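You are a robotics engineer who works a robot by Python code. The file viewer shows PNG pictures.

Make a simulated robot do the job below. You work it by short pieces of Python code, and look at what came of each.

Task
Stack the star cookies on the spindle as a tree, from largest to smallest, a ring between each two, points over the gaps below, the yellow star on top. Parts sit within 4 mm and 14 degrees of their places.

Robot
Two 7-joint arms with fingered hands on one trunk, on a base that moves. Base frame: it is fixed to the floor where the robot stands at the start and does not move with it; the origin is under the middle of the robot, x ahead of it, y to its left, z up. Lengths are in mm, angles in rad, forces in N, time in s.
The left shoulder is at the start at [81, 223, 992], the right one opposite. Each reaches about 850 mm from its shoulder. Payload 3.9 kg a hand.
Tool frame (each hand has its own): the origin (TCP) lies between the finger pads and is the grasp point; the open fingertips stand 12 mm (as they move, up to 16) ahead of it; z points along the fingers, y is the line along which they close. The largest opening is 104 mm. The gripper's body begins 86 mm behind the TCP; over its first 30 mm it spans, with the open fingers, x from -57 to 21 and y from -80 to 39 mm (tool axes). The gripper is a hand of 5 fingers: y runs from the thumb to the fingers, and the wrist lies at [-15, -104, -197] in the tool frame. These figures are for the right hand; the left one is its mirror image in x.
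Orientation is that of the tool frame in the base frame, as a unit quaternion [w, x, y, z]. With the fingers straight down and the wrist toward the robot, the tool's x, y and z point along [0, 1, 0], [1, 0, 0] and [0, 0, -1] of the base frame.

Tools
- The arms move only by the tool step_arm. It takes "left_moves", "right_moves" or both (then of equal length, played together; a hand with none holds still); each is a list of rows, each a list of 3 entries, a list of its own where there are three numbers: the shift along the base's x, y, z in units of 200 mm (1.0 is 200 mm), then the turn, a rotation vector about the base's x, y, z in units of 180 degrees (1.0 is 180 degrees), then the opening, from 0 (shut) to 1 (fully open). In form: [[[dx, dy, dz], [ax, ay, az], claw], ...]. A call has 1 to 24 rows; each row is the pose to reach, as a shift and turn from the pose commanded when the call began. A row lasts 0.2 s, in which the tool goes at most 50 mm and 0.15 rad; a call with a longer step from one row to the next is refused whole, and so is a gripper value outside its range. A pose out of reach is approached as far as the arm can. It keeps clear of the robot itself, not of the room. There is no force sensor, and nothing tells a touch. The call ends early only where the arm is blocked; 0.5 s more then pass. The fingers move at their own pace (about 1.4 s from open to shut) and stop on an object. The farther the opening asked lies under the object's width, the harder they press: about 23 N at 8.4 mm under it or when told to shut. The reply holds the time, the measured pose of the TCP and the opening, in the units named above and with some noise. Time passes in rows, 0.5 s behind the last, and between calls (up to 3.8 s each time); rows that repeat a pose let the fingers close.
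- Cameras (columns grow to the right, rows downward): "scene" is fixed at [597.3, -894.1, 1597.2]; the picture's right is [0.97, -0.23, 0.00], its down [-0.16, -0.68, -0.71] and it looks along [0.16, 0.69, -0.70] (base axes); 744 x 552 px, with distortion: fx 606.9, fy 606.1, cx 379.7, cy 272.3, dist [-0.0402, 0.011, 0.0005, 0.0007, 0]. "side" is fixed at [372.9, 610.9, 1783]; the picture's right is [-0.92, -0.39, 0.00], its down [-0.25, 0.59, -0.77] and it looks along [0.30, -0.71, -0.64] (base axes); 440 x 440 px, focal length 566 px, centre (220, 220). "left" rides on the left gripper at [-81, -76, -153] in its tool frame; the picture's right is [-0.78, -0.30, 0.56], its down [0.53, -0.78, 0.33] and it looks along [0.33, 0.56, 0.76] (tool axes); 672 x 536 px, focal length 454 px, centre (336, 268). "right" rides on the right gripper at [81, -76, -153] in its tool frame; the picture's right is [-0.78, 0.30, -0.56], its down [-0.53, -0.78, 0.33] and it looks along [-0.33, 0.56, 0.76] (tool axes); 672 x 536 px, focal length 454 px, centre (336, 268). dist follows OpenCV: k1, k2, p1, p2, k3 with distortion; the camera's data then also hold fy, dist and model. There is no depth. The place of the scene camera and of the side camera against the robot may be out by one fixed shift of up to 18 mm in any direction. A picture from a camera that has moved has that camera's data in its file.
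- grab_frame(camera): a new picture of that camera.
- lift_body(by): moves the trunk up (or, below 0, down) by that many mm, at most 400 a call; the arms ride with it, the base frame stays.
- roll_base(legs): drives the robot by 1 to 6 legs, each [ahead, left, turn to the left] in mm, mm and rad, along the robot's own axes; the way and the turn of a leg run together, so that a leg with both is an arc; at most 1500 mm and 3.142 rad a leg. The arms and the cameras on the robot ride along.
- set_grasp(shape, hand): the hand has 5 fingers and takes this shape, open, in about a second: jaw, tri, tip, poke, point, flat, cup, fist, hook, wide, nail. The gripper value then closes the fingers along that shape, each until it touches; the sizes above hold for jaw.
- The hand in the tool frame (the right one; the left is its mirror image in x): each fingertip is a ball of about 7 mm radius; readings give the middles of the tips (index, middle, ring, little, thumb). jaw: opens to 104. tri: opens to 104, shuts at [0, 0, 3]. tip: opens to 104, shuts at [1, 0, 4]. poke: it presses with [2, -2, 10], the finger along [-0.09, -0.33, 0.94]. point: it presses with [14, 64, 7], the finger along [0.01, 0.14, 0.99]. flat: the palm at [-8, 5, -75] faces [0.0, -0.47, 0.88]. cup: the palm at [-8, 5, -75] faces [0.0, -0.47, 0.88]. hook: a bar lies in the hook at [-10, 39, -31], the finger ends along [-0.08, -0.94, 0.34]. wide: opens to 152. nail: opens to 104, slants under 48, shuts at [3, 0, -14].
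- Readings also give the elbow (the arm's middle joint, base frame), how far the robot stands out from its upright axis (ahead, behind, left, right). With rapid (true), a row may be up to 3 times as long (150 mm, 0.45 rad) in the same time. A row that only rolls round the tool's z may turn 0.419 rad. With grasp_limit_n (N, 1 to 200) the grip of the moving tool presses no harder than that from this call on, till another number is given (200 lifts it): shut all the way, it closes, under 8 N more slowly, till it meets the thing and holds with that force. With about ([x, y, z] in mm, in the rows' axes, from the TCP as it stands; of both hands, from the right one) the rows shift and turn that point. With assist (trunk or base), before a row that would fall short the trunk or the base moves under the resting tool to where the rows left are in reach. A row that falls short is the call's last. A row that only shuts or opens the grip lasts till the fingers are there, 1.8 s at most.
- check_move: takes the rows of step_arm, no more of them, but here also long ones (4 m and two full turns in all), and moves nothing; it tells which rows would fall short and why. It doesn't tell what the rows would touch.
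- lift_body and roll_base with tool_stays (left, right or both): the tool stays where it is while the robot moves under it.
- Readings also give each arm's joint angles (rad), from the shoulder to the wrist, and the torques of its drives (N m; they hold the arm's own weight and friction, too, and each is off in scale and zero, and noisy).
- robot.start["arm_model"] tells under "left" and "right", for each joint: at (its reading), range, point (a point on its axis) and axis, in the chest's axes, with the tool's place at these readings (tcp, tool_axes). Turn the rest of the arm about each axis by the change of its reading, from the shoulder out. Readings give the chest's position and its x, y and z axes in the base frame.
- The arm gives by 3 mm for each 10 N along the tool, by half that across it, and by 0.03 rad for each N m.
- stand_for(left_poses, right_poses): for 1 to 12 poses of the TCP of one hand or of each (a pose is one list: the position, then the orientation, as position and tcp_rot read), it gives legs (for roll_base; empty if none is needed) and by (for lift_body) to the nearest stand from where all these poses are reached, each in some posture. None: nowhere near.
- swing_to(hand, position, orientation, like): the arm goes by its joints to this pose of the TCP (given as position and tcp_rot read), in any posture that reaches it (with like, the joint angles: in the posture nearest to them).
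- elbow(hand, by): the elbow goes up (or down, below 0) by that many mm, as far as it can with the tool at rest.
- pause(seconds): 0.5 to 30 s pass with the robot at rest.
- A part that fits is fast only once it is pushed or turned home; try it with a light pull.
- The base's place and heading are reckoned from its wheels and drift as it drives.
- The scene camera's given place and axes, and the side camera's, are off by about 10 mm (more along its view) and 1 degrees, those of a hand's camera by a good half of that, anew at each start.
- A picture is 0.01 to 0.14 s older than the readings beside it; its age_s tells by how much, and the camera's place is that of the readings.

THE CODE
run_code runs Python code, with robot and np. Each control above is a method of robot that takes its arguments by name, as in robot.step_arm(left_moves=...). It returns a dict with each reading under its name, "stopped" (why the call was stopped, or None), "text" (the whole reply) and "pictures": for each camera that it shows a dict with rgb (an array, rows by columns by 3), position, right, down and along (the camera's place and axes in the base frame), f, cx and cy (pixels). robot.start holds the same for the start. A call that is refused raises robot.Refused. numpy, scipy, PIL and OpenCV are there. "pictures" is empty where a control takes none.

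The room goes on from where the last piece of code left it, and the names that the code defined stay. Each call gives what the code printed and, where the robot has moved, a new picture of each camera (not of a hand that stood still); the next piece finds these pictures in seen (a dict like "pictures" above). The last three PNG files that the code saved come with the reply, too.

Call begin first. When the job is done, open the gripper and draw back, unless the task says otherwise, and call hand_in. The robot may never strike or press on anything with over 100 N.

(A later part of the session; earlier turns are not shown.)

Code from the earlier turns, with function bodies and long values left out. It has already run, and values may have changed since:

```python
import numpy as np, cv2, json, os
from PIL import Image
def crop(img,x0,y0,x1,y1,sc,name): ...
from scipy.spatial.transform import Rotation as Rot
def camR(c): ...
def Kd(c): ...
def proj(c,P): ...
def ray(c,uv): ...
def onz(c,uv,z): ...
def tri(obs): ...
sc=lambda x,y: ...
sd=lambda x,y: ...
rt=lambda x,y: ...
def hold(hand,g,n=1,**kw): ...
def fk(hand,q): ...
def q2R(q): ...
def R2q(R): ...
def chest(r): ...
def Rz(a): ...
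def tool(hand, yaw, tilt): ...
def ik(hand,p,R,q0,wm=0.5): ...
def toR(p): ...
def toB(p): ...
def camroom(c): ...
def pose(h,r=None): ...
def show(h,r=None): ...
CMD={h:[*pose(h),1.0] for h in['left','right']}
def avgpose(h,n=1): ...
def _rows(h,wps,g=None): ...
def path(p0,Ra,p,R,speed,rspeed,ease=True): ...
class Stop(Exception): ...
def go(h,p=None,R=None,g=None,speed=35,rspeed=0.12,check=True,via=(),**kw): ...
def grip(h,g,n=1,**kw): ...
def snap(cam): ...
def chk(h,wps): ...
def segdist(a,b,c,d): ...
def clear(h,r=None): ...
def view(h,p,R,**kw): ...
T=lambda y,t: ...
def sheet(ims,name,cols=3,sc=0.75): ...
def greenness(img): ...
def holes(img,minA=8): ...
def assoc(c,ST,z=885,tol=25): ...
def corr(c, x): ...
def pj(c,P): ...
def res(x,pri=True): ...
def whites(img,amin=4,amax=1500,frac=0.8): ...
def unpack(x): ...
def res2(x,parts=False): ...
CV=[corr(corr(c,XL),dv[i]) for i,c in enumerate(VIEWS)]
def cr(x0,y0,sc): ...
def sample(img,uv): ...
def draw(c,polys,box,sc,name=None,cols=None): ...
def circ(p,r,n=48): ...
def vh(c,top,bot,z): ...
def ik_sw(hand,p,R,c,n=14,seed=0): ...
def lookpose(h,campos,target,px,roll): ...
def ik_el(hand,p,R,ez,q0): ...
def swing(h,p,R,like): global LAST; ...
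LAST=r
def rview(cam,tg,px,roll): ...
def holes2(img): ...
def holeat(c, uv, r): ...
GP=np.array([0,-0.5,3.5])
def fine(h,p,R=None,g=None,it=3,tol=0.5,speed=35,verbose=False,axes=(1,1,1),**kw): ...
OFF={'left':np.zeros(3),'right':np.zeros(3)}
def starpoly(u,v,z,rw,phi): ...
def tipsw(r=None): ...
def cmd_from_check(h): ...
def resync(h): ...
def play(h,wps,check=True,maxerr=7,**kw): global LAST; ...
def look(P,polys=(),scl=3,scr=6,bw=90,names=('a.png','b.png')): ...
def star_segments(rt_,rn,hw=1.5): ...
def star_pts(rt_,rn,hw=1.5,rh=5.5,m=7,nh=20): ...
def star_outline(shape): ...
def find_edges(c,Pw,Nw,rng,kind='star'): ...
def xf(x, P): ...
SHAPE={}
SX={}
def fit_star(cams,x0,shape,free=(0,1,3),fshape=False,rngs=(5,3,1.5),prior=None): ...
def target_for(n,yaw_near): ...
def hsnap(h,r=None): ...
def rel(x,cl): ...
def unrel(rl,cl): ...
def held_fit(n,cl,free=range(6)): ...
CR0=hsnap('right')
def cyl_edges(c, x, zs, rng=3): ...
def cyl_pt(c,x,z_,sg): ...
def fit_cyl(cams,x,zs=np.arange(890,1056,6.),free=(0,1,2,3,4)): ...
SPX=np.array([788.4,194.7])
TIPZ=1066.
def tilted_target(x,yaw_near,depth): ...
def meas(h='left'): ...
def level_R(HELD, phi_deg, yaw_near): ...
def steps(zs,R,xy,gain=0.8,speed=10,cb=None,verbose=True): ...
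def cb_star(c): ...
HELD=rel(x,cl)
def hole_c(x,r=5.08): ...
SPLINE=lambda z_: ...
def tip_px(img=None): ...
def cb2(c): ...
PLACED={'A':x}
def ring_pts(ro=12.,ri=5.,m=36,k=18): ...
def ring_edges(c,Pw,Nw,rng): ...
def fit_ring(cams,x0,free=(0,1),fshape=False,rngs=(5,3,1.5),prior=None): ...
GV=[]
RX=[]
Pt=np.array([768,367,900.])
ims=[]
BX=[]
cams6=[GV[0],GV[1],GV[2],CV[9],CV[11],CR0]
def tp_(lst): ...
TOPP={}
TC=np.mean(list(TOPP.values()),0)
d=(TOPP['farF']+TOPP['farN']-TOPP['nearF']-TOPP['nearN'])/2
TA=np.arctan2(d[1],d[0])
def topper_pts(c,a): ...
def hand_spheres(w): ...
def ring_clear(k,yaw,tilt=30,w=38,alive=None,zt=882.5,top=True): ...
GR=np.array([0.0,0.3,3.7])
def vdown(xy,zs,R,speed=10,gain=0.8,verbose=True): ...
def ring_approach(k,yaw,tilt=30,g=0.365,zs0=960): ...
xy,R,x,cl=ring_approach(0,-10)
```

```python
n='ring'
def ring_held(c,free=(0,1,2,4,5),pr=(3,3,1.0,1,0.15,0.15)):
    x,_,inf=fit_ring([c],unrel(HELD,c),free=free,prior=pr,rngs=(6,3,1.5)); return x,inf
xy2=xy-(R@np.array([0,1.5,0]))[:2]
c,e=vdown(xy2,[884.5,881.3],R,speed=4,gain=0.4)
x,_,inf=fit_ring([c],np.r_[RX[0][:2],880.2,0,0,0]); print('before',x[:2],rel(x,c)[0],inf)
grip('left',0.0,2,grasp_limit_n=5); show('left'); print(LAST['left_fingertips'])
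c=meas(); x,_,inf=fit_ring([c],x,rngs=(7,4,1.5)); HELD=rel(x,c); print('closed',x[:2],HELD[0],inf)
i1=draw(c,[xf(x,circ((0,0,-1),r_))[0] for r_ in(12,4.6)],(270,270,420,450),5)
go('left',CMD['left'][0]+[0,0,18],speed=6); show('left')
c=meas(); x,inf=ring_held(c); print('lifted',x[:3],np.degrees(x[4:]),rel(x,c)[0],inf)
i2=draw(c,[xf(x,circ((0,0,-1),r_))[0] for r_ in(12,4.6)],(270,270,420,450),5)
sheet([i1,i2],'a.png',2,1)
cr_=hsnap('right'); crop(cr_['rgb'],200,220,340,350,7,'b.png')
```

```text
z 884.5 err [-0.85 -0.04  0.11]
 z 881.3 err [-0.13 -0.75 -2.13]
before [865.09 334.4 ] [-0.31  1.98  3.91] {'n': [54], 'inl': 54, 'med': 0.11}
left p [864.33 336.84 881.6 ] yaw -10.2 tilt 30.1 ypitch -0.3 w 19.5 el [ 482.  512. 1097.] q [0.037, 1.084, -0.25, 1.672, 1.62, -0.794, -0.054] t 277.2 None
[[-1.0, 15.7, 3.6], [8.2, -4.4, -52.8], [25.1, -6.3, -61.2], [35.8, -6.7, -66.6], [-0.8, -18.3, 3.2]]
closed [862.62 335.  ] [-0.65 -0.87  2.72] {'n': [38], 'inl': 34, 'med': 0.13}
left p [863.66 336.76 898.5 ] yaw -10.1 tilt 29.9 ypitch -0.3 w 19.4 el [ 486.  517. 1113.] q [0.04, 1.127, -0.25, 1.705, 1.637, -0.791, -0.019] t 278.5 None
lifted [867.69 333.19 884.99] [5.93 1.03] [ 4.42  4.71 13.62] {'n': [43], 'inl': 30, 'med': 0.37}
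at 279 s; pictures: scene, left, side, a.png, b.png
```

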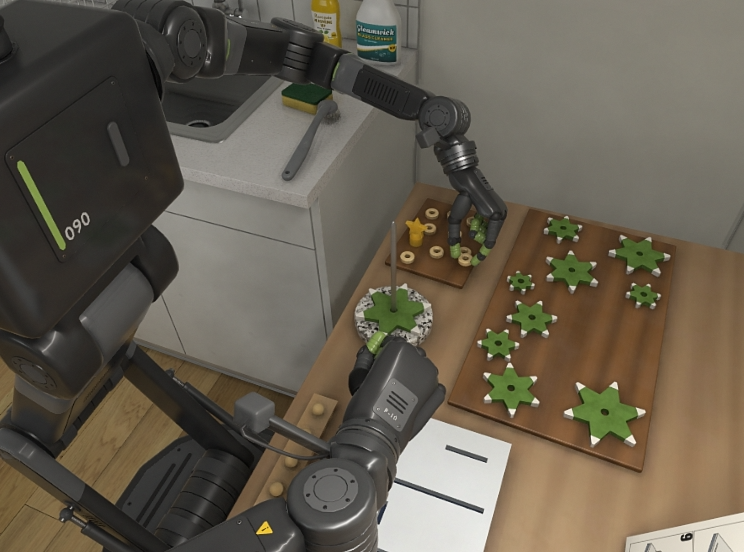

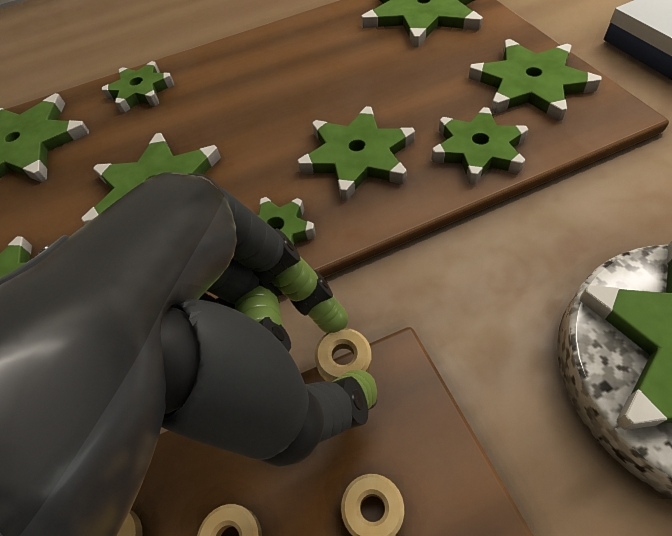

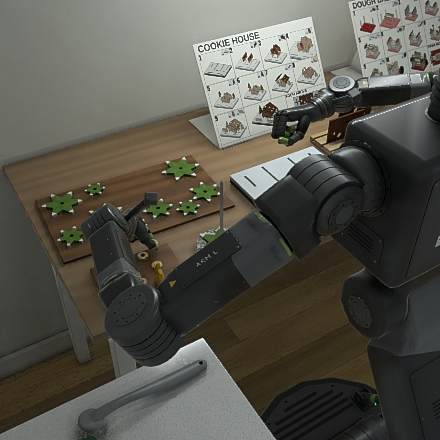

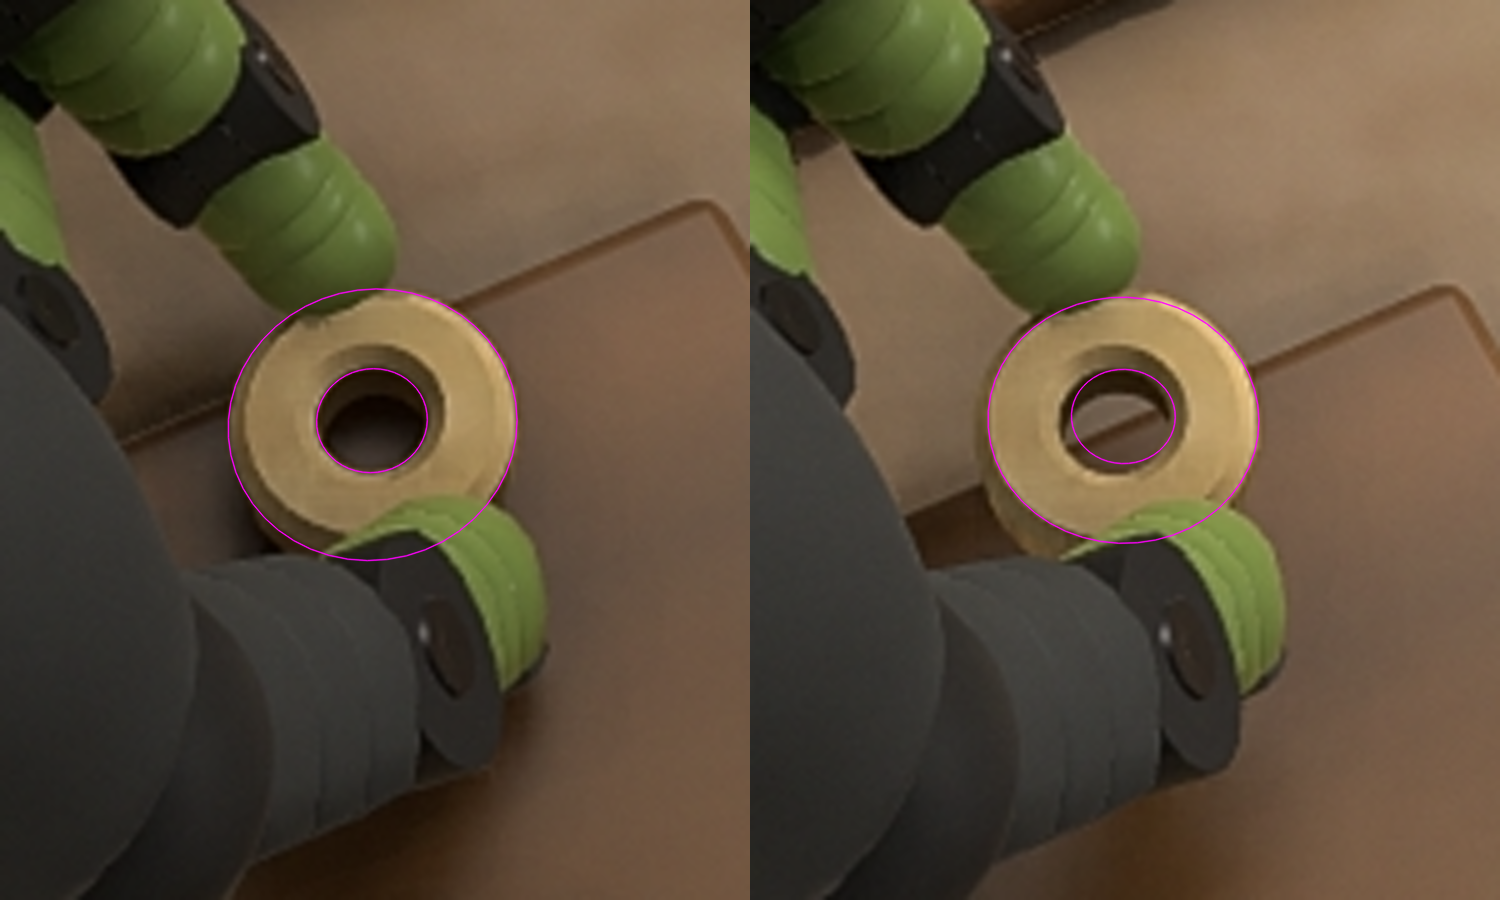

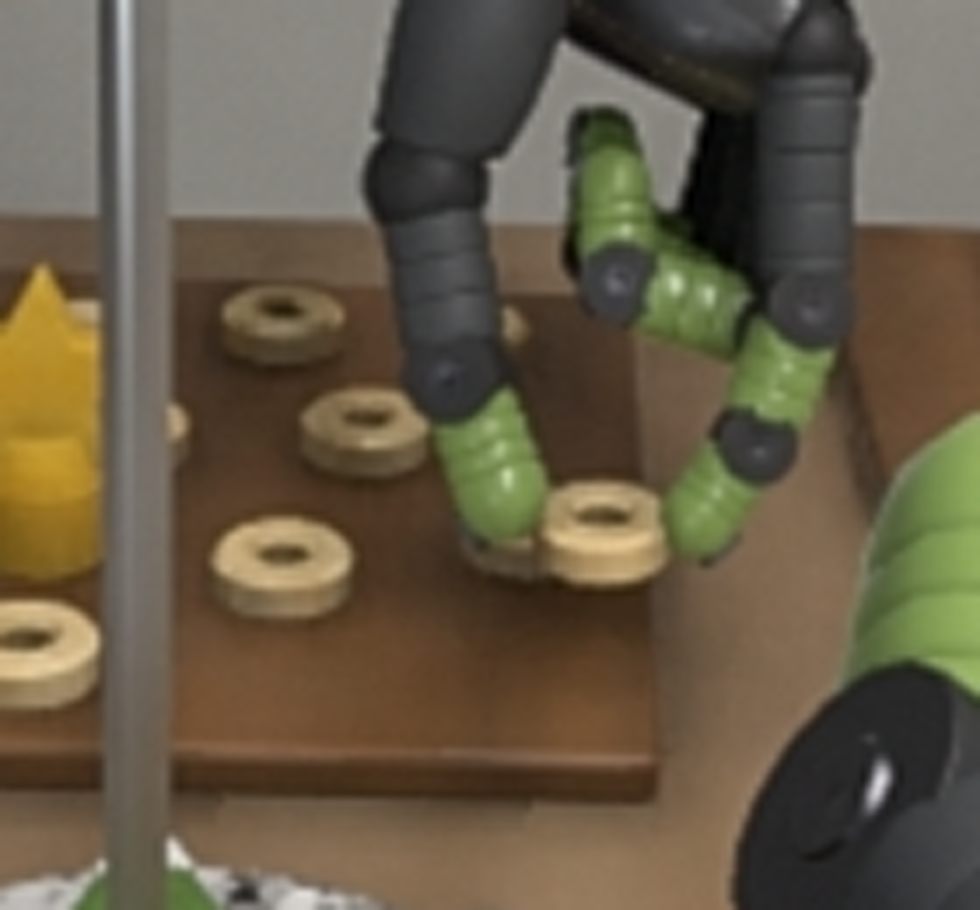

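```python
def ring_held(c):
    x,_,inf=fit_ring([c],unrel(HELD,c),free=(0,1),rngs=(2,1.5)); return x,inf
def cb_ring(c):
    x,inf=ring_held(c); return f"rel {rel(x,c)[0]-HELD[0]} inl {inf['inl']}/{inf['n']}"
def ring_R(yaw):
    R=HELD[1].T; y0=np.degrees(np.arctan2(R[1,1],R[0,1])); return Rz(np.radians(yaw-y0))@R
R=ring_R(-50); OFF['left']=np.zeros(3)
go('left',(850,270,1115),R,speed=30,via=[((870,325,950),None)]); show('left')
cl,e=steps([1115,1100,1090,1083],R,SPX,speed=25,cb=cb_ring); show('left')
cr_=hsnap('right'); x,inf=ring_held(cl)
sheet([cr_['rgb'][130:230,170:280],cl['rgb'][295:395,290:400]],'a.png',2,7)
```

```text
left p [ 849.29  272.27 1112.9 ] yaw -50.1 tilt 30.3 ypitch -0.3 w 18.6 el [ 609.  493. 1138.] q [0.81, 0.991, -0.389, 1.658, 1.89, -1.637, -0.154] t 281.5 None
z 1115.0 err [-1.57  0.58 -0.88] w 18.5 rel [ 0.51  0.08 -0.3 ] inl 18/[22]
z 1100.0 err [ 1.01  0.46 -0.53] w 18.5 rel [-0.06  0.11  0.03] inl 26/[32]
z 1090.0 err [-0.52 -1.82  0.74] w 18.4 rel [ 0.39 -0.06 -0.23] inl 29/[34]
z 1083.0 err [ 0.63 -0.92  0.03] w 18.4 rel [ 0.41 -0.1  -0.24] inl 21/[25]
left p [ 789.28  196.39 1085.4 ] yaw -50.0 tilt 30.3 ypitch -0.2 w 18.4 el [ 574.  498. 1122.] q [0.616, 1.025, -0.375, 2.018, 1.834, -1.426, 0.047] t 285.6 None
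at 286 s; pictures: scene, left, side, a.png
```

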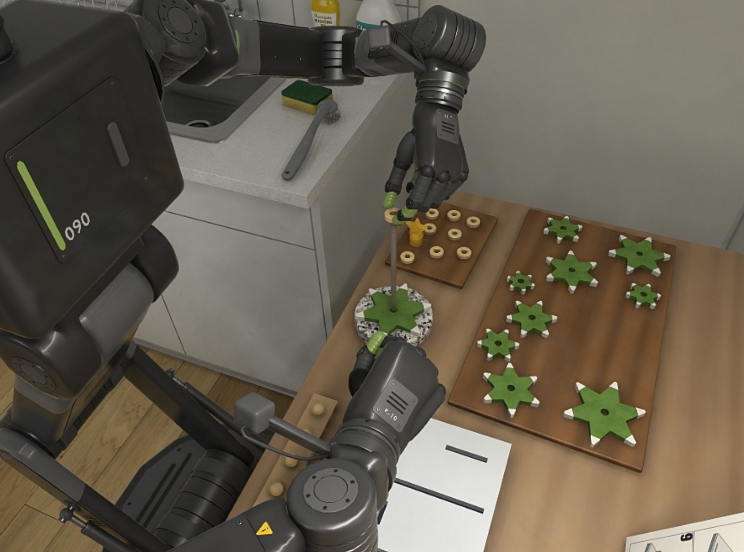

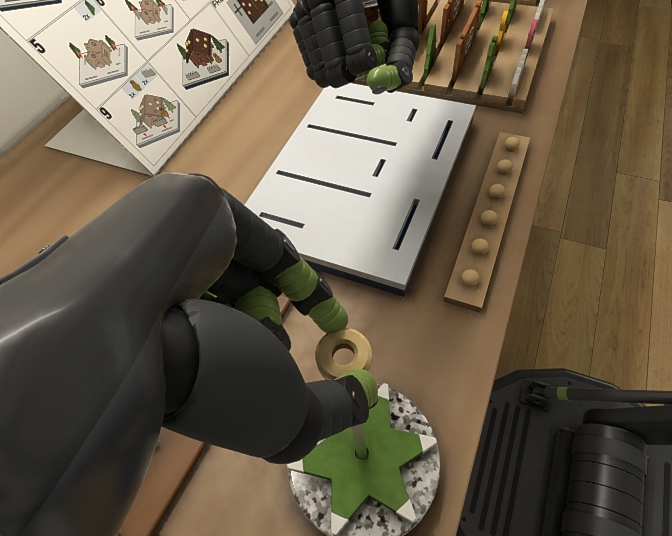

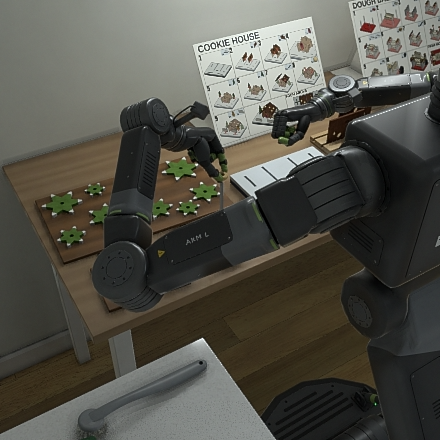

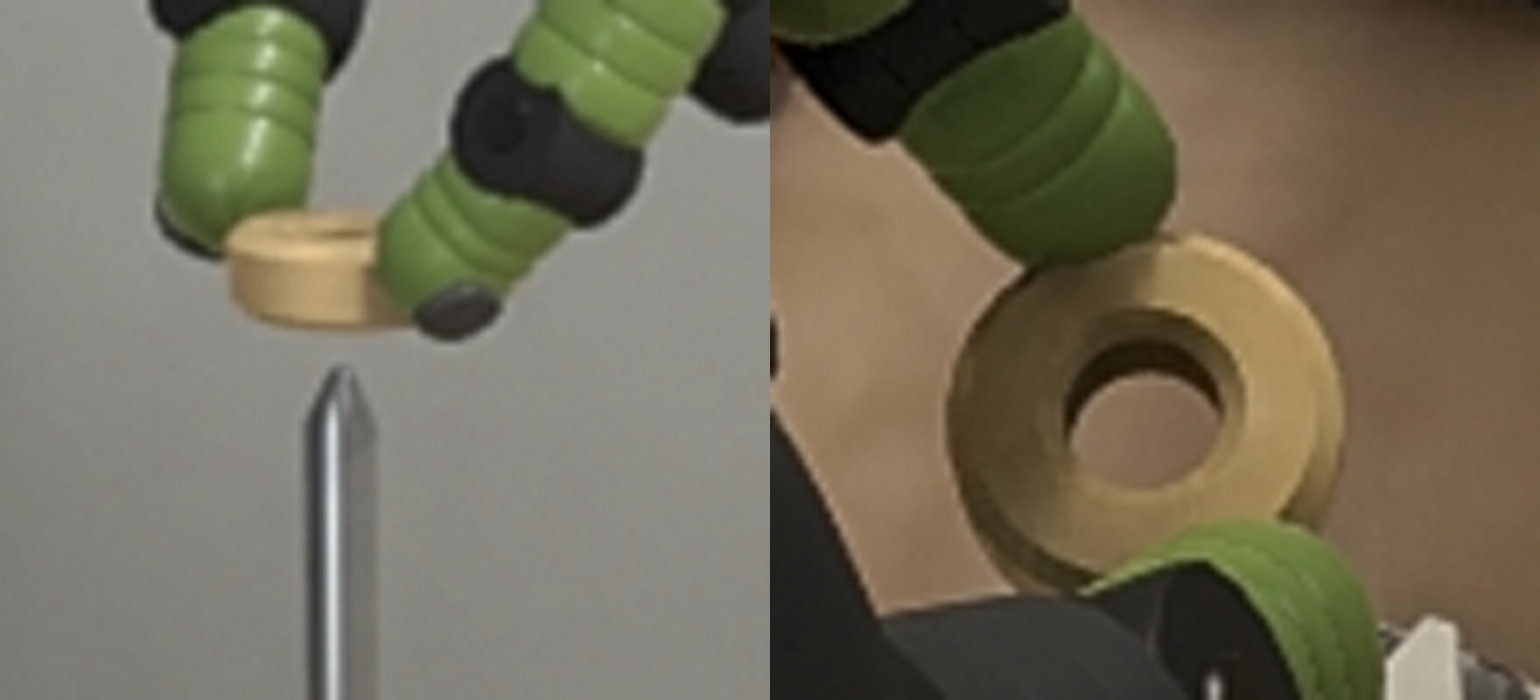

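```python
cl,e=steps([1076,1069,1061,1048],R,SPX,speed=4,gain=0.4,cb=cb_ring); show('left')
cr_=hsnap('right')
sheet([cr_['rgb'][150:250,170:280],cl['rgb'][295:395,290:400]],'a.png',2,7)
```

```text
z 1076.0 err [1.84 1.12 1.03] w 18.4 rel [ 0.39 -0.08 -0.23] inl 28/[33]
z 1069.0 err [-0.43  0.13 -0.13] w 19.4 rel [-0.05 -0.15  0.03] inl 27/[32]
z 1061.0 err [ 0.12 -0.5  -0.55] w 17.2 rel [ 0.21 -0.96 -0.12] inl 18/[29]
z 1048.0 err [-0.99  0.06  0.21] w 16.6 rel [-0.02 -0.91  0.02] inl 14/[18]
left p [ 790.98  195.12 1049.5 ] yaw -50.1 tilt 30.3 ypitch -0.2 w 16.6 el [ 567.  498. 1110.] q [0.534, 1.016, -0.393, 2.002, 1.789, -1.374, -0.021] t 291.0 None
at 291 s; pictures: scene, left, side, a.png
```

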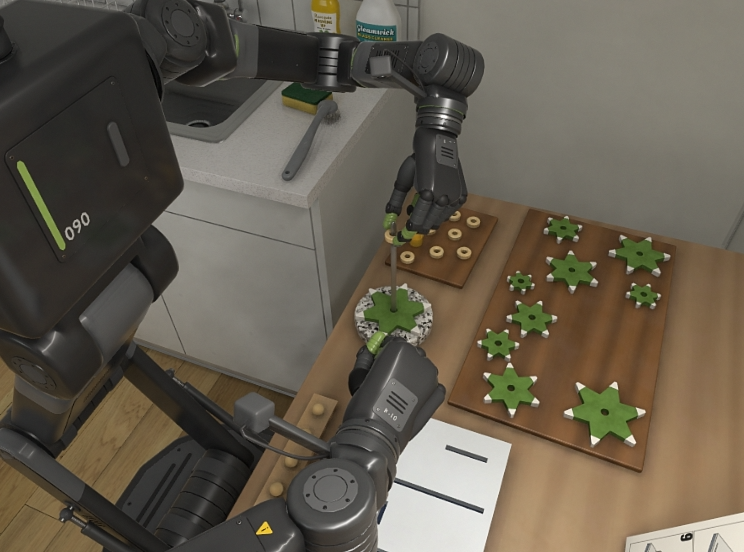

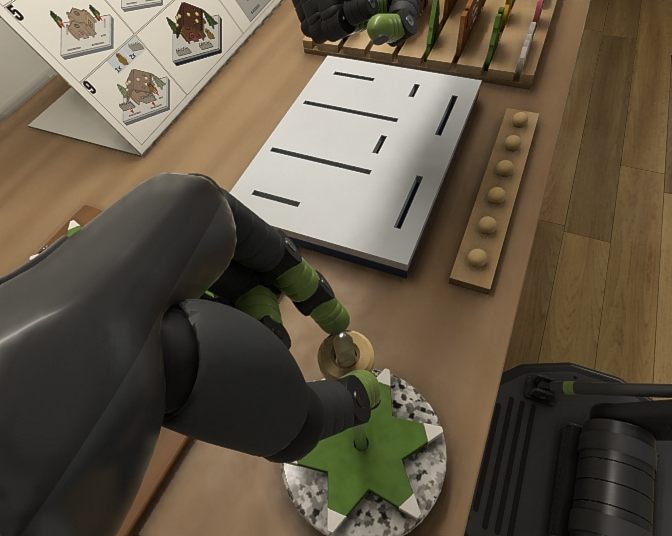

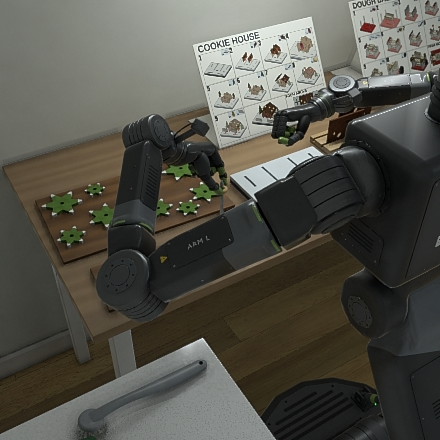

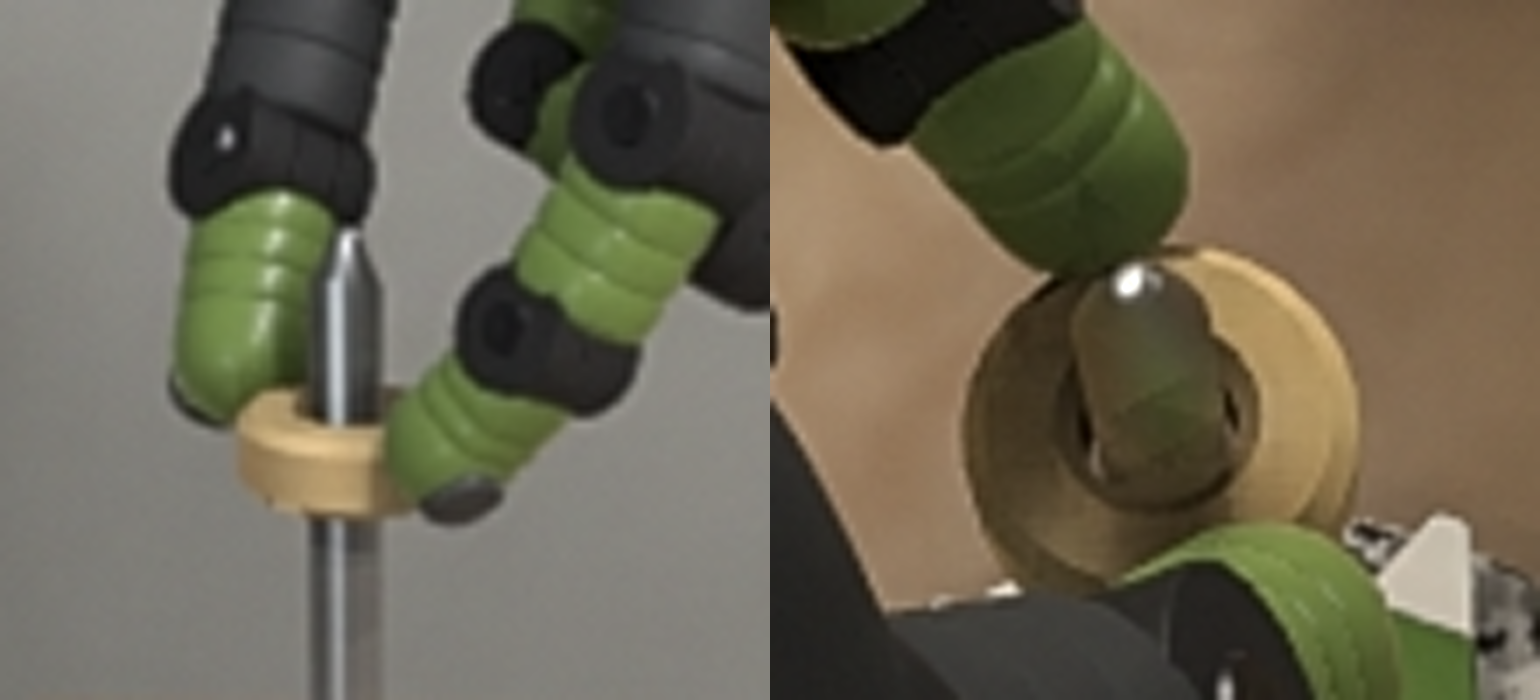

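```python
SPX=np.array([788.4,195.1]); SPLINE=lambda z_:SPX+np.array([0,0.3])*(1060-z_)/180
def ztop_for_tcp(ztcp,R): return ztcp+(R@HELD[0])[2]
def retreat(R,g,up=25):
    grip('left',g)
    p=CMD['left'][0].copy(); side=R@np.array([1,0,0.]); side[2]=0; side/=np.linalg.norm(side)
    go('left',p+[0,0,up],speed=10); c=hsnap('left')
    go('left',p+side*75+[0,0,up+45],speed=25); return c
cl,e=steps([1020,990,960,930,910,ztop_for_tcp(888+12.4+1.2,R)],R,SPLINE,speed=10,gain=0.5,cb=cb_ring); show('left')
cl=retreat(R,0.35); show('left')
cr_=hsnap('right'); sheet([cr_['rgb'][290:450,130:310],cl['rgb'][280:440,270:450]],'a.png',2,4)
```

```text
z 1020.0 err [ 0.15 -0.62  0.82] w 17.1 rel [ 0.23 -0.71 -0.13] inl 12/[14]
z 990.0 err [ 0.18 -0.   -0.96] w 17.0 rel [ 0.33 -1.32 -0.19] inl 14/[19]
z 960.0 err [ 0.89  0.22 -0.79] w 16.4 rel [ 0.24 -1.96 -0.13] inl 11/[15]
z 930.0 err [ 0.17 -0.65  0.08] w 15.1 rel [-0.  0. -0.] inl 0/0
z 910.0 err [ 1.59  0.61 -0.51] w 12.1 rel [-0.  0. -0.] inl 0/0
z 899.6 err [ 0.27  2.83 -5.07] w 13.0 rel [-0. -0.  0.] inl 0/0
left p [790.05 193.28 906.7 ] yaw -50.0 tilt 30.2 ypitch 0.3 w 13.0 el [ 534.  476. 1064.] q [0.295, 0.922, -0.478, 1.831, 1.644, -1.189, -0.316] t 299.0 None
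left p [847.75 243.47 970.3 ] yaw -50.0 tilt 30.3 ypitch -0.2 w 36.0 el [ 578.  477. 1088.] q [0.527, 0.916, -0.449, 1.646, 1.744, -1.4, -0.346] t 303.9 None
at 304 s; pictures: scene, left, side, a.png
```

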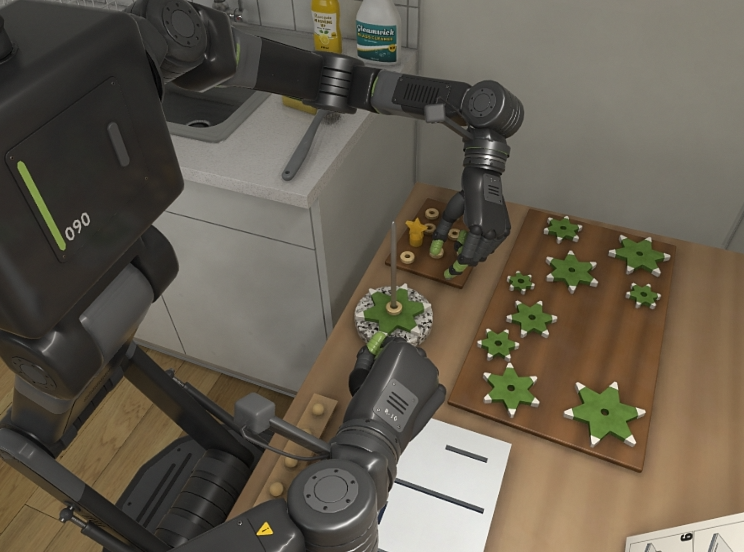

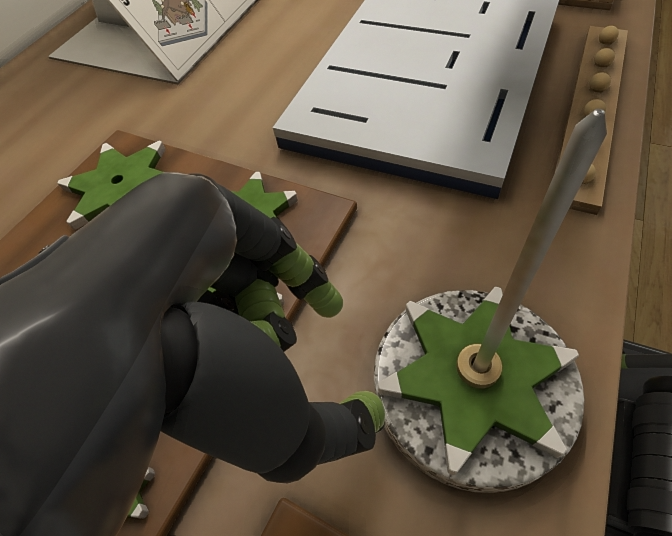

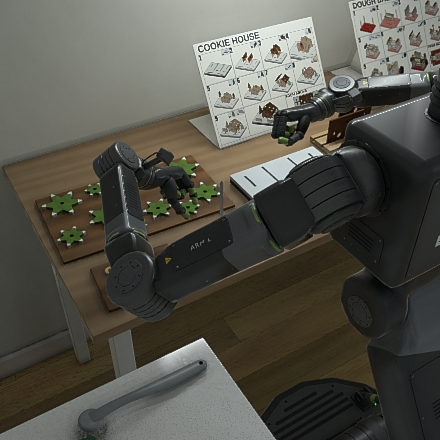

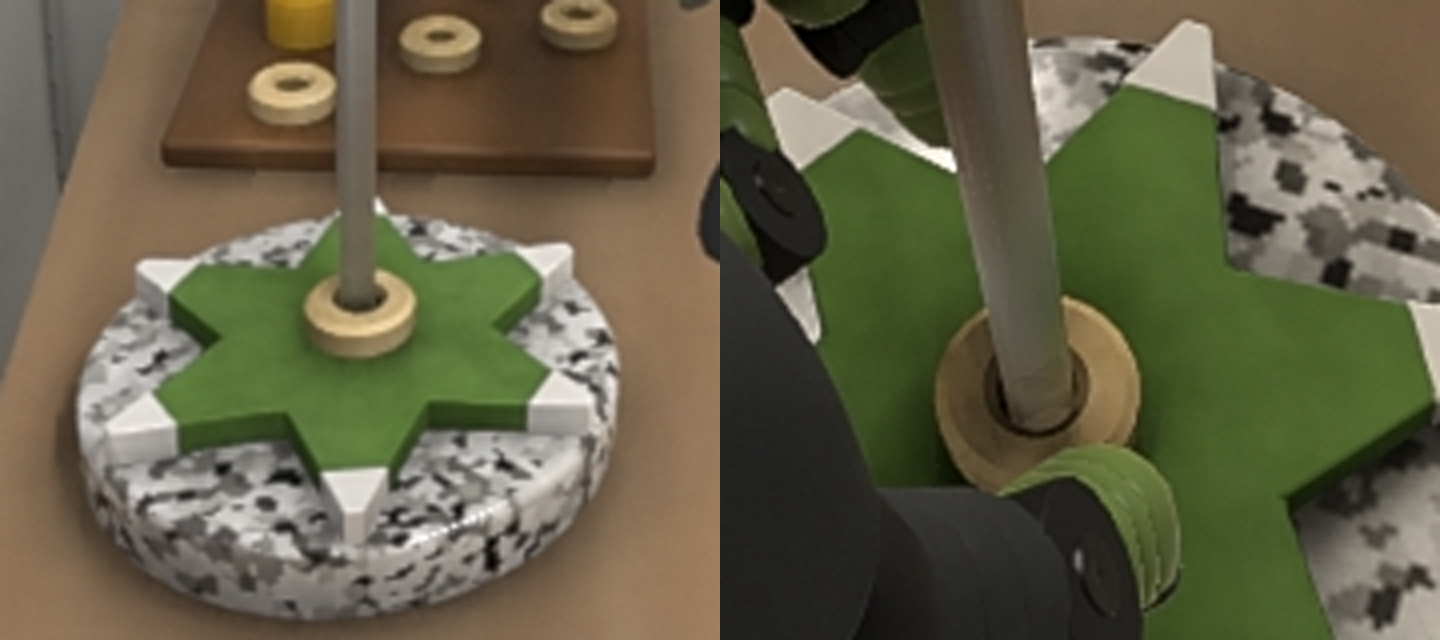

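```python
cl=hsnap('left')
x,_,inf=fit_star([cl],PLACED['A'],SHAPE['A'],free=(0,1,3)); print('A',x[:3],np.degrees(x[3]),inf); PLACED['A']=x
xr_,_,inf=fit_ring([cl,cr_],[788.4,195,897.5,0,0,0],free=(0,1,2),rngs=(3,1.5)); print('ring',xr_[:3],inf)
def Tp(yaw,tilt,pitch):   # pitch>0: index tip lower
    return Rz(np.radians(yaw))@Rot.from_rotvec([0,np.radians(pitch),0]).as_matrix()@T(0,tilt)
def hand_clear(p,R,w=80):
    S=np.vstack([hand_spheres(w),[(-81,-76,-153,30),(-40,-80,-155,20),(15,-104,-197,55),(15,-80,-165,42)]]); C=S[:,:3]@R.T+p
    d=np.hypot(np.hypot(*(C[:,:2]-SPX).T),np.maximum(C[:,2]-TIPZ,0))-S[:,3]-4
    return d.min()
def safe_go(p,R,g=None,minc=25,**kw):
    p=np.array(p,float); p0,Ra,_=CMD['left']
    mc=min(hand_clear(a,b) for a,b in path(p0,Ra,p,R,15,0.1))
    if mc<minc: print('hand clearance',mc); raise Stop('clear')
    go('left',p,R,g=g,**kw); c_=clear('left')
    print('at',pose('left')[0].round(),'hand-sp %.0f'%mc,'arm-sp',c_[0],'el',c_[1],'q',np.round(LAST['left_joint angles'],2),'w',LAST['left_width'])
    if min(c_[0])<85: raise Stop('arm near spindle')
    if c_[1][2]<1030: raise Stop('elbow low')
GS=np.array([0,1.0,3.7])
def star_geo(n,yaw_near):
    rn=SHAPE[n][1]; wclosed=2*rn+2
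    ph=np.degrees(SX[n][3])+30; yaw=ph+60*np.round((yaw_near-ph)/60)
    R=Tp(yaw,30,np.degrees(1.1/(wclosed+15)))
    return SX[n][:2]-(R@GS)[:2],R,(wclosed+17)/104
def star_approach(n,yaw_near,zs=(960,)):
    xy,R,g=star_geo(n,yaw_near); OFF['left']=np.zeros(3)
    for z_ in zs: safe_go(np.r_[xy,z_],R,g)
    c,e=vdown(xy,[925],R,speed=15)
    x,_,inf=fit_star([c],SX[n],SHAPE[n]); print(n,'at',x[:2],x[:2]-SX[n][:2],np.degrees(x[3]-SX[n][3]),inf)
    if inf['inl']<30 or np.linalg.norm(x[:2]-SX[n][:2])>3: raise Stop('star not where expected')
    SX[n][:2]=(x[:2]+SX[n][:2])/2; xy,R,g=star_geo(n,yaw_near)
    c,e=vdown(xy,[906,896],R,speed=8); print(clear('left'))
    x,_,inf=fit_star([c],SX[n],SHAPE[n]); off=x[:2]-c['tcp'][0][:2]-(R@GS)[:2]; print(n,'off centre',off,inf)
    if inf['inl']<30 or np.linalg.norm(off)>3: raise Stop('star not where expected')
    SX[n][:2]=(x[:2]+SX[n][:2])/2
    return star_geo(n,yaw_near)+(c,)
n='B'
safe_go((930,270,1030),T(-30,30))
xy,R,g=star_geo('B',-10)
safe_go((1040,170,1020),R,g)
safe_go(np.r_[xy,990],R,g)
safe_go(np.r_[xy,950],R,g)
print(chk('left',[(np.r_[xy,880],R)])[:200])
```

```text
A [788.29 194.55 887.73] -29.592835178088293 {'n': [77], 'inl': 70, 'med': 0.27}
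ring [788.66 194.74 896.76] {'n': [41, 44], 'inl': 75, 'med': 0.22}
at [ 929.  271. 1032.] hand-sp 78 arm-sp [316, 265] el [ 609.  476. 1107.] q [ 0.71  0.91 -0.43  1.54  1.63 -1.35 -0.06] w 36.0
at [1040.  168. 1021.] hand-sp 127 arm-sp [231, 175] el [ 685.  401. 1097.] q [ 0.91  0.61 -0.64  1.41  1.19 -1.15  0.43] w 75.9
at [1111.  130.  989.] hand-sp 173 arm-sp [152, 131] el [ 735.  330. 1111.] q [ 1.04  0.37 -0.68  0.96  1.16 -1.05  0.23] w 75.9
at [1110.  131.  949.] hand-sp 194 arm-sp [143, 117] el [ 730.  321. 1097.] q [ 1.    0.35 -0.68  0.91  1.17 -0.99  0.16] w 75.9
every row is in reach
left fingertips at the last pose, as now bent (base frame): [[1024.0, -545.0, 876.0], [1013.0, -490.0, 917.0], [1023.0, -473.0, 916.0], [1031.0, -463.0, 915.0], [960.0, -484.0, 8
at 311 s; pictures: scene, left, side
```

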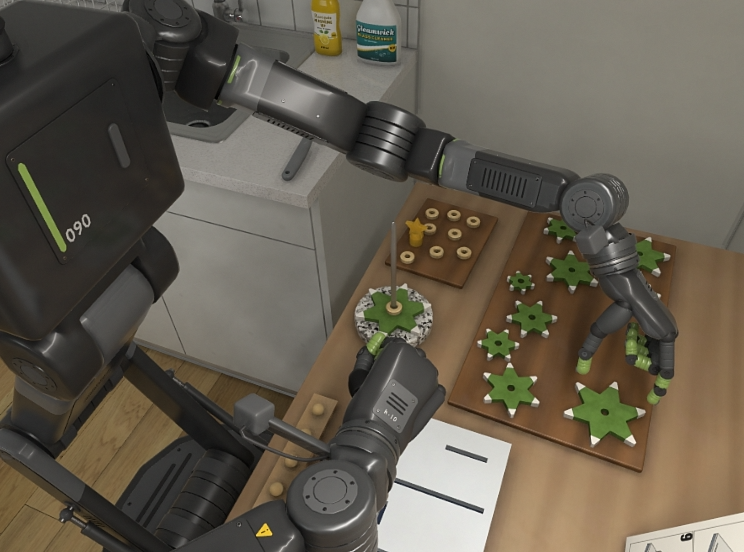

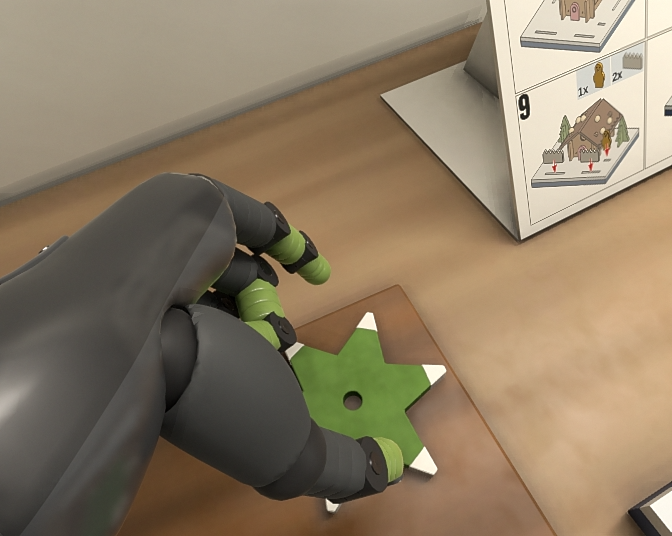

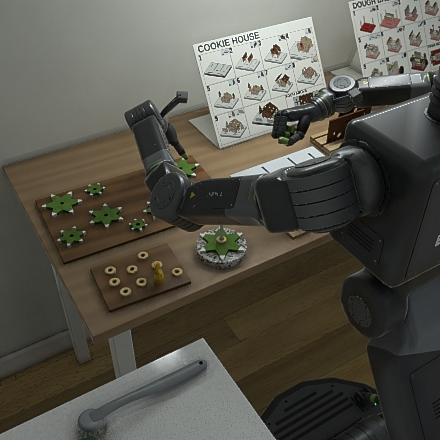

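```python
LAST=robot.elbow(hand='left',by=45); print(clear('left'))
def star_grip(n,xy,R,force=4):
    global HELD
    c,e=vdown(xy,[888,883.5,880.8],R,speed=5,gain=0.4); print(clear('left')[0])
    x,_,inf=fit_star([c],SX[n],SHAPE[n]); print('before',x[:2]-SX[n][:2],rel(x,c)[0],inf)
    if inf['inl']<30 or np.linalg.norm(x[:2]-SX[n][:2])>2.5 or c['tcp'][0][2]>884.3: raise Stop('not seated')
    grip('left',0.0,2,grasp_limit_n=force)
    c=meas(); x,_,inf=fit_star([c],x,SHAPE[n],rngs=(7,4,2.5,1.5)); HELD=rel(x,c); print('closed w',LAST['left_width'],HELD[0],inf,LAST['left_fingertips'][0],LAST['left_fingertips'][4])
    go('left',CMD['left'][0]+[0,0,20],speed=6)
    c=meas(); x,_,inf=fit_star([c],unrel(HELD,c),SHAPE[n],free=range(6),rngs=(4,2.5,1.5),prior=[3,3,1,.1,.04,.04]); print('lifted w',LAST['left_width'],x[:3],np.degrees(x[3:]),rel(x,c)[0]-HELD[0],inf)
    if inf['inl']<25 or np.linalg.norm(rel(x,c)[0]-HELD[0])>3: raise Stop('not held well')
    HELD=rel(x,c)
    return draw(c,[xf(x,star_outline(SHAPE[n]))[0]],(250,220,490,500),2.5)
xy,R,g,c=star_approach('B',-10,zs=())
Image.fromarray(star_grip('B',xy,R)).save('a.png')
```

```text
([180, 149], array([ 739.,  352., 1139.]), array([1026.,  260., 1114.]))
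 z 925 err [ 0.39 -0.35 -0.49]
B at [1110.68  128.08] [-0.63  0.11] 0.06025896453432114 {'n': [68], 'inl': 64, 'med': 0.35}
 z 906 err [ 0.59  0.2  -0.6 ]
 z 896 err [ 0.5  -0.12 -0.31]
([154, 124], array([ 737.,  331., 1115.]), array([1026.,  259., 1061.]))
B off centre [-0.36 -0.59] {'n': [67], 'inl': 59, 'med': 0.32}
 z 888 err [-1.28 -1.66 -0.03]
 z 883.5 err [-1.82  0.18  0.18]
 z 880.8 err [ 0.1  -0.59 -0.95]
[145, 117]
before [-0.58  0.86] [0.44 0.47 4.08] {'n': [68], 'inl': 58, 'med': 0.29}
closed w 64.1 [0.4  0.76 4.31] {'n': [64], 'inl': 53, 'med': 0.39} [-0.3, 40.9, 4.0] [-1.3, -37.7, 3.0]
lifted w 56.3 [1112.27  127.65  894.4 ] [20.33 -0.46  1.11] [0.37 1.26 1.47] {'n': [60], 'inl': 55, 'med': 0.19}
at 320 s; pictures: scene, left, side, a.png
```

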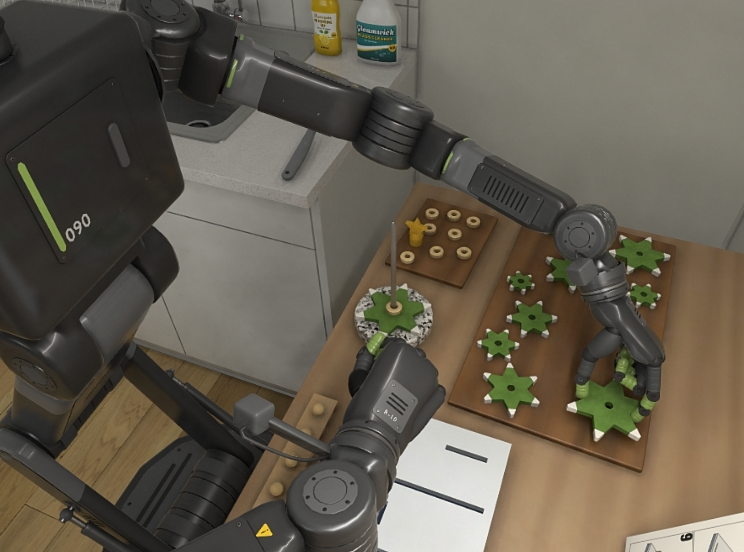

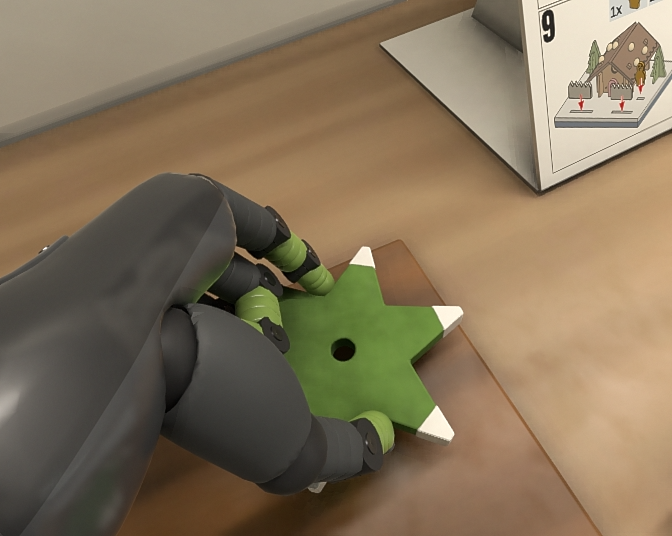

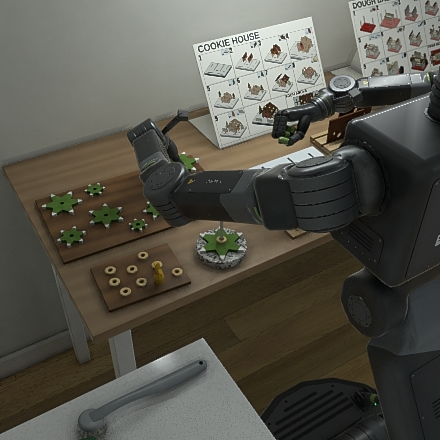

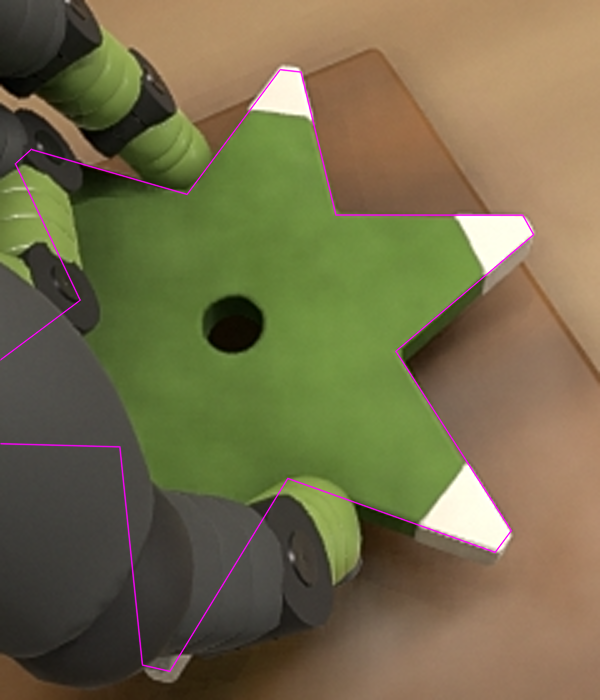

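```python
def star_close(n,f1=8,f2=5):
    global HELD
    for i in range(4):
        grip('left',0.0,2,grasp_limit_n=f1)
        if LAST['left_width']<2*SHAPE[n][1]+4.5: break
        print('still open',LAST['left_width']); go('left',CMD['left'][0]+[0,0,0.5])
    c=meas(); x,_,inf=fit_star([c],SX[n],SHAPE[n],rngs=(9,5,2.5,1.5)); HELD=rel(x,c); print('closed w %.1f (2rn %.1f)'%(LAST['left_width'],2*SHAPE[n][1]),HELD[0],inf,LAST['left_fingertips'][0],LAST['left_fingertips'][4])
    go('left',CMD['left'][0]+[0,0,20],speed=6,grasp_limit_n=f2)
    c=meas(); x,_,inf=fit_star([c],unrel(HELD,c),SHAPE[n],free=range(6),rngs=(4,2.5,1.5),prior=[3,3,1,.1,.04,.04]); print('lifted w',LAST['left_width'],x[:3],np.degrees(x[3:]),rel(x,c)[0]-HELD[0],inf)
    if inf['inl']<25 or np.linalg.norm(rel(x,c)[0]-HELD[0])>3: raise Stop('not held well')
    HELD=rel(x,c)
    return draw(c,[xf(x,star_outline(SHAPE[n]))[0]],(250,220,490,500),2.5)
c,e=vdown(xy,[890,884],R,speed=5,gain=0.4)
grip('left',g-0.04)
c,e=vdown(xy,[881.5],R,speed=5,gain=0.4)
x,_,inf=fit_star([c],SX[n],SHAPE[n]); print(x[:2]-SX[n][:2],rel(x,c)[0],inf); SX[n]=x
Image.fromarray(star_close('B')).save('a.png')
```

```text
z 890 err [-0.38  1.4   1.8 ]
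 z 884 err [-1.52 -0.08 -0.66]
 z 881.5 err [-1.18 -0.18 -0.34]
[ 1.42 -0.22] [0.02 1.29 4.41] {'n': [66], 'inl': 56, 'med': 0.34}
still open 60.9
closed w 54.5 (2rn 54.7) [0.54 0.82 5.54] {'n': [59], 'inl': 48, 'med': 0.4} [0.2, 33.9, 4.3] [0.5, -34.8, 3.1]
lifted w 55.8 [1108.47  127.91  895.55] [19.95 -0.15  0.28] [ 0.55 -0.68  0.65] {'n': [59], 'inl': 55, 'med': 0.23}
at 328 s; pictures: scene, side, a.png
```

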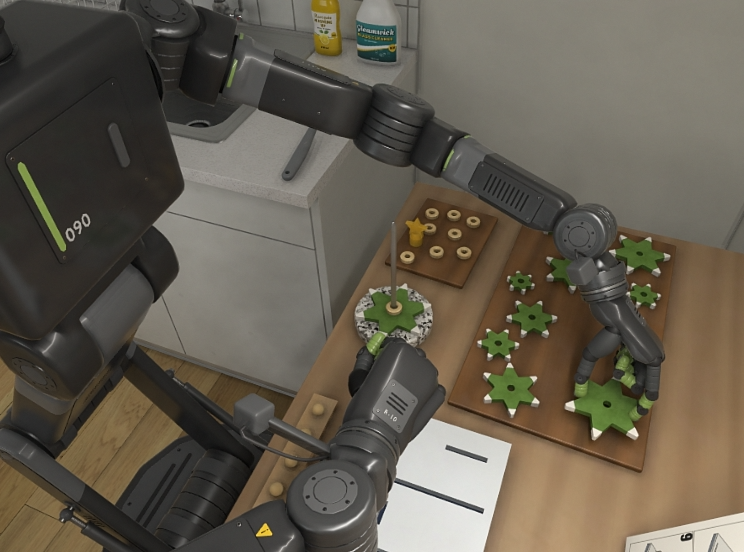

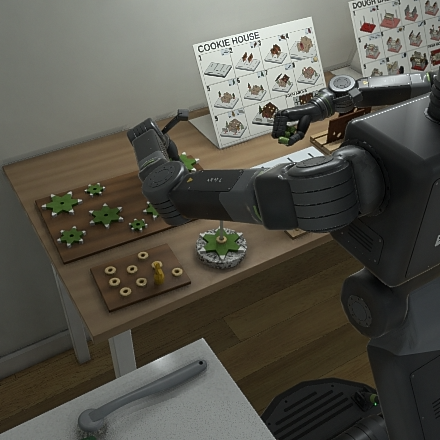

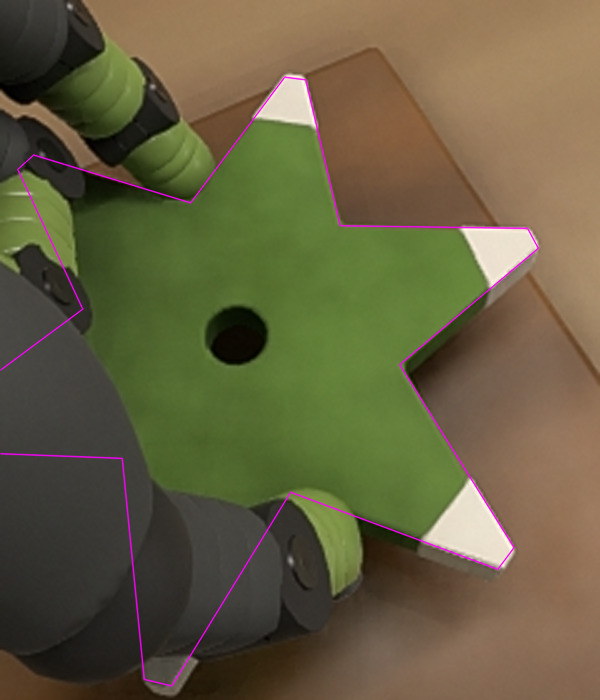

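```python
def depth_of(HELD,R): return -(R@HELD[0])[2]   # TCP height above the part's top
print('now',depth_of(HELD,R))
c,e=vdown(xy,[890,884],R,speed=5,gain=0.4)
go('left',np.r_[CMD['left'][0][:2],878.3],speed=2,grasp_limit_n=3); grip('left',0.0,1)
c=meas(); x,_,inf=fit_star([c],unrel(HELD,c),SHAPE[n],free=(0,1,2,3),rngs=(6,3,1.5)); H1=rel(x,c); print('pressed',c['tcp'][0],LAST['left_width'],H1[0],depth_of(H1,R),inf,LAST['left_fingertips'][0],LAST['left_fingertips'][4])
go('left',np.r_[CMD['left'][0][:2],902],speed=6,grasp_limit_n=4)
c=meas(); x,_,inf=fit_star([c],unrel(H1,c),SHAPE[n],free=range(6),rngs=(4,2.5,1.5),prior=[3,3,1,.1,.04,.04]); HELD=rel(x,c); print('lifted w',LAST['left_width'],x[:3],np.degrees(x[3:]),HELD[0],depth_of(HELD,R),inf,LAST['left_fingertips'][0],LAST['left_fingertips'][4])
draw(c,[xf(x,star_outline(SHAPE[n]))[0]],(250,220,490,500),2.5,'a.png')
```

```text
now 5.90896648437702
 z 890 err [1.11 0.2  1.76]
 z 884 err [0.5  1.46 0.  ]
pressed [1110.63  129.44  882.8 ] 55.7 [ 0.8  -0.08  6.18] 5.753415949733502 {'n': [60], 'inl': 49, 'med': 0.26} [0.2, 33.9, 4.3] [0.0, -36.9, 2.4]
lifted w 56.1 [1109.08  126.18  895.91] [20.23 -0.18  0.43] [0.99 0.53 6.18] 5.857936216938417 {'n': [60], 'inl': 55, 'med': 0.21} [-0.4, 34.5, 3.9] [0.0, -36.5, 3.5]
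at 334 s; pictures: scene, side, a.png
```

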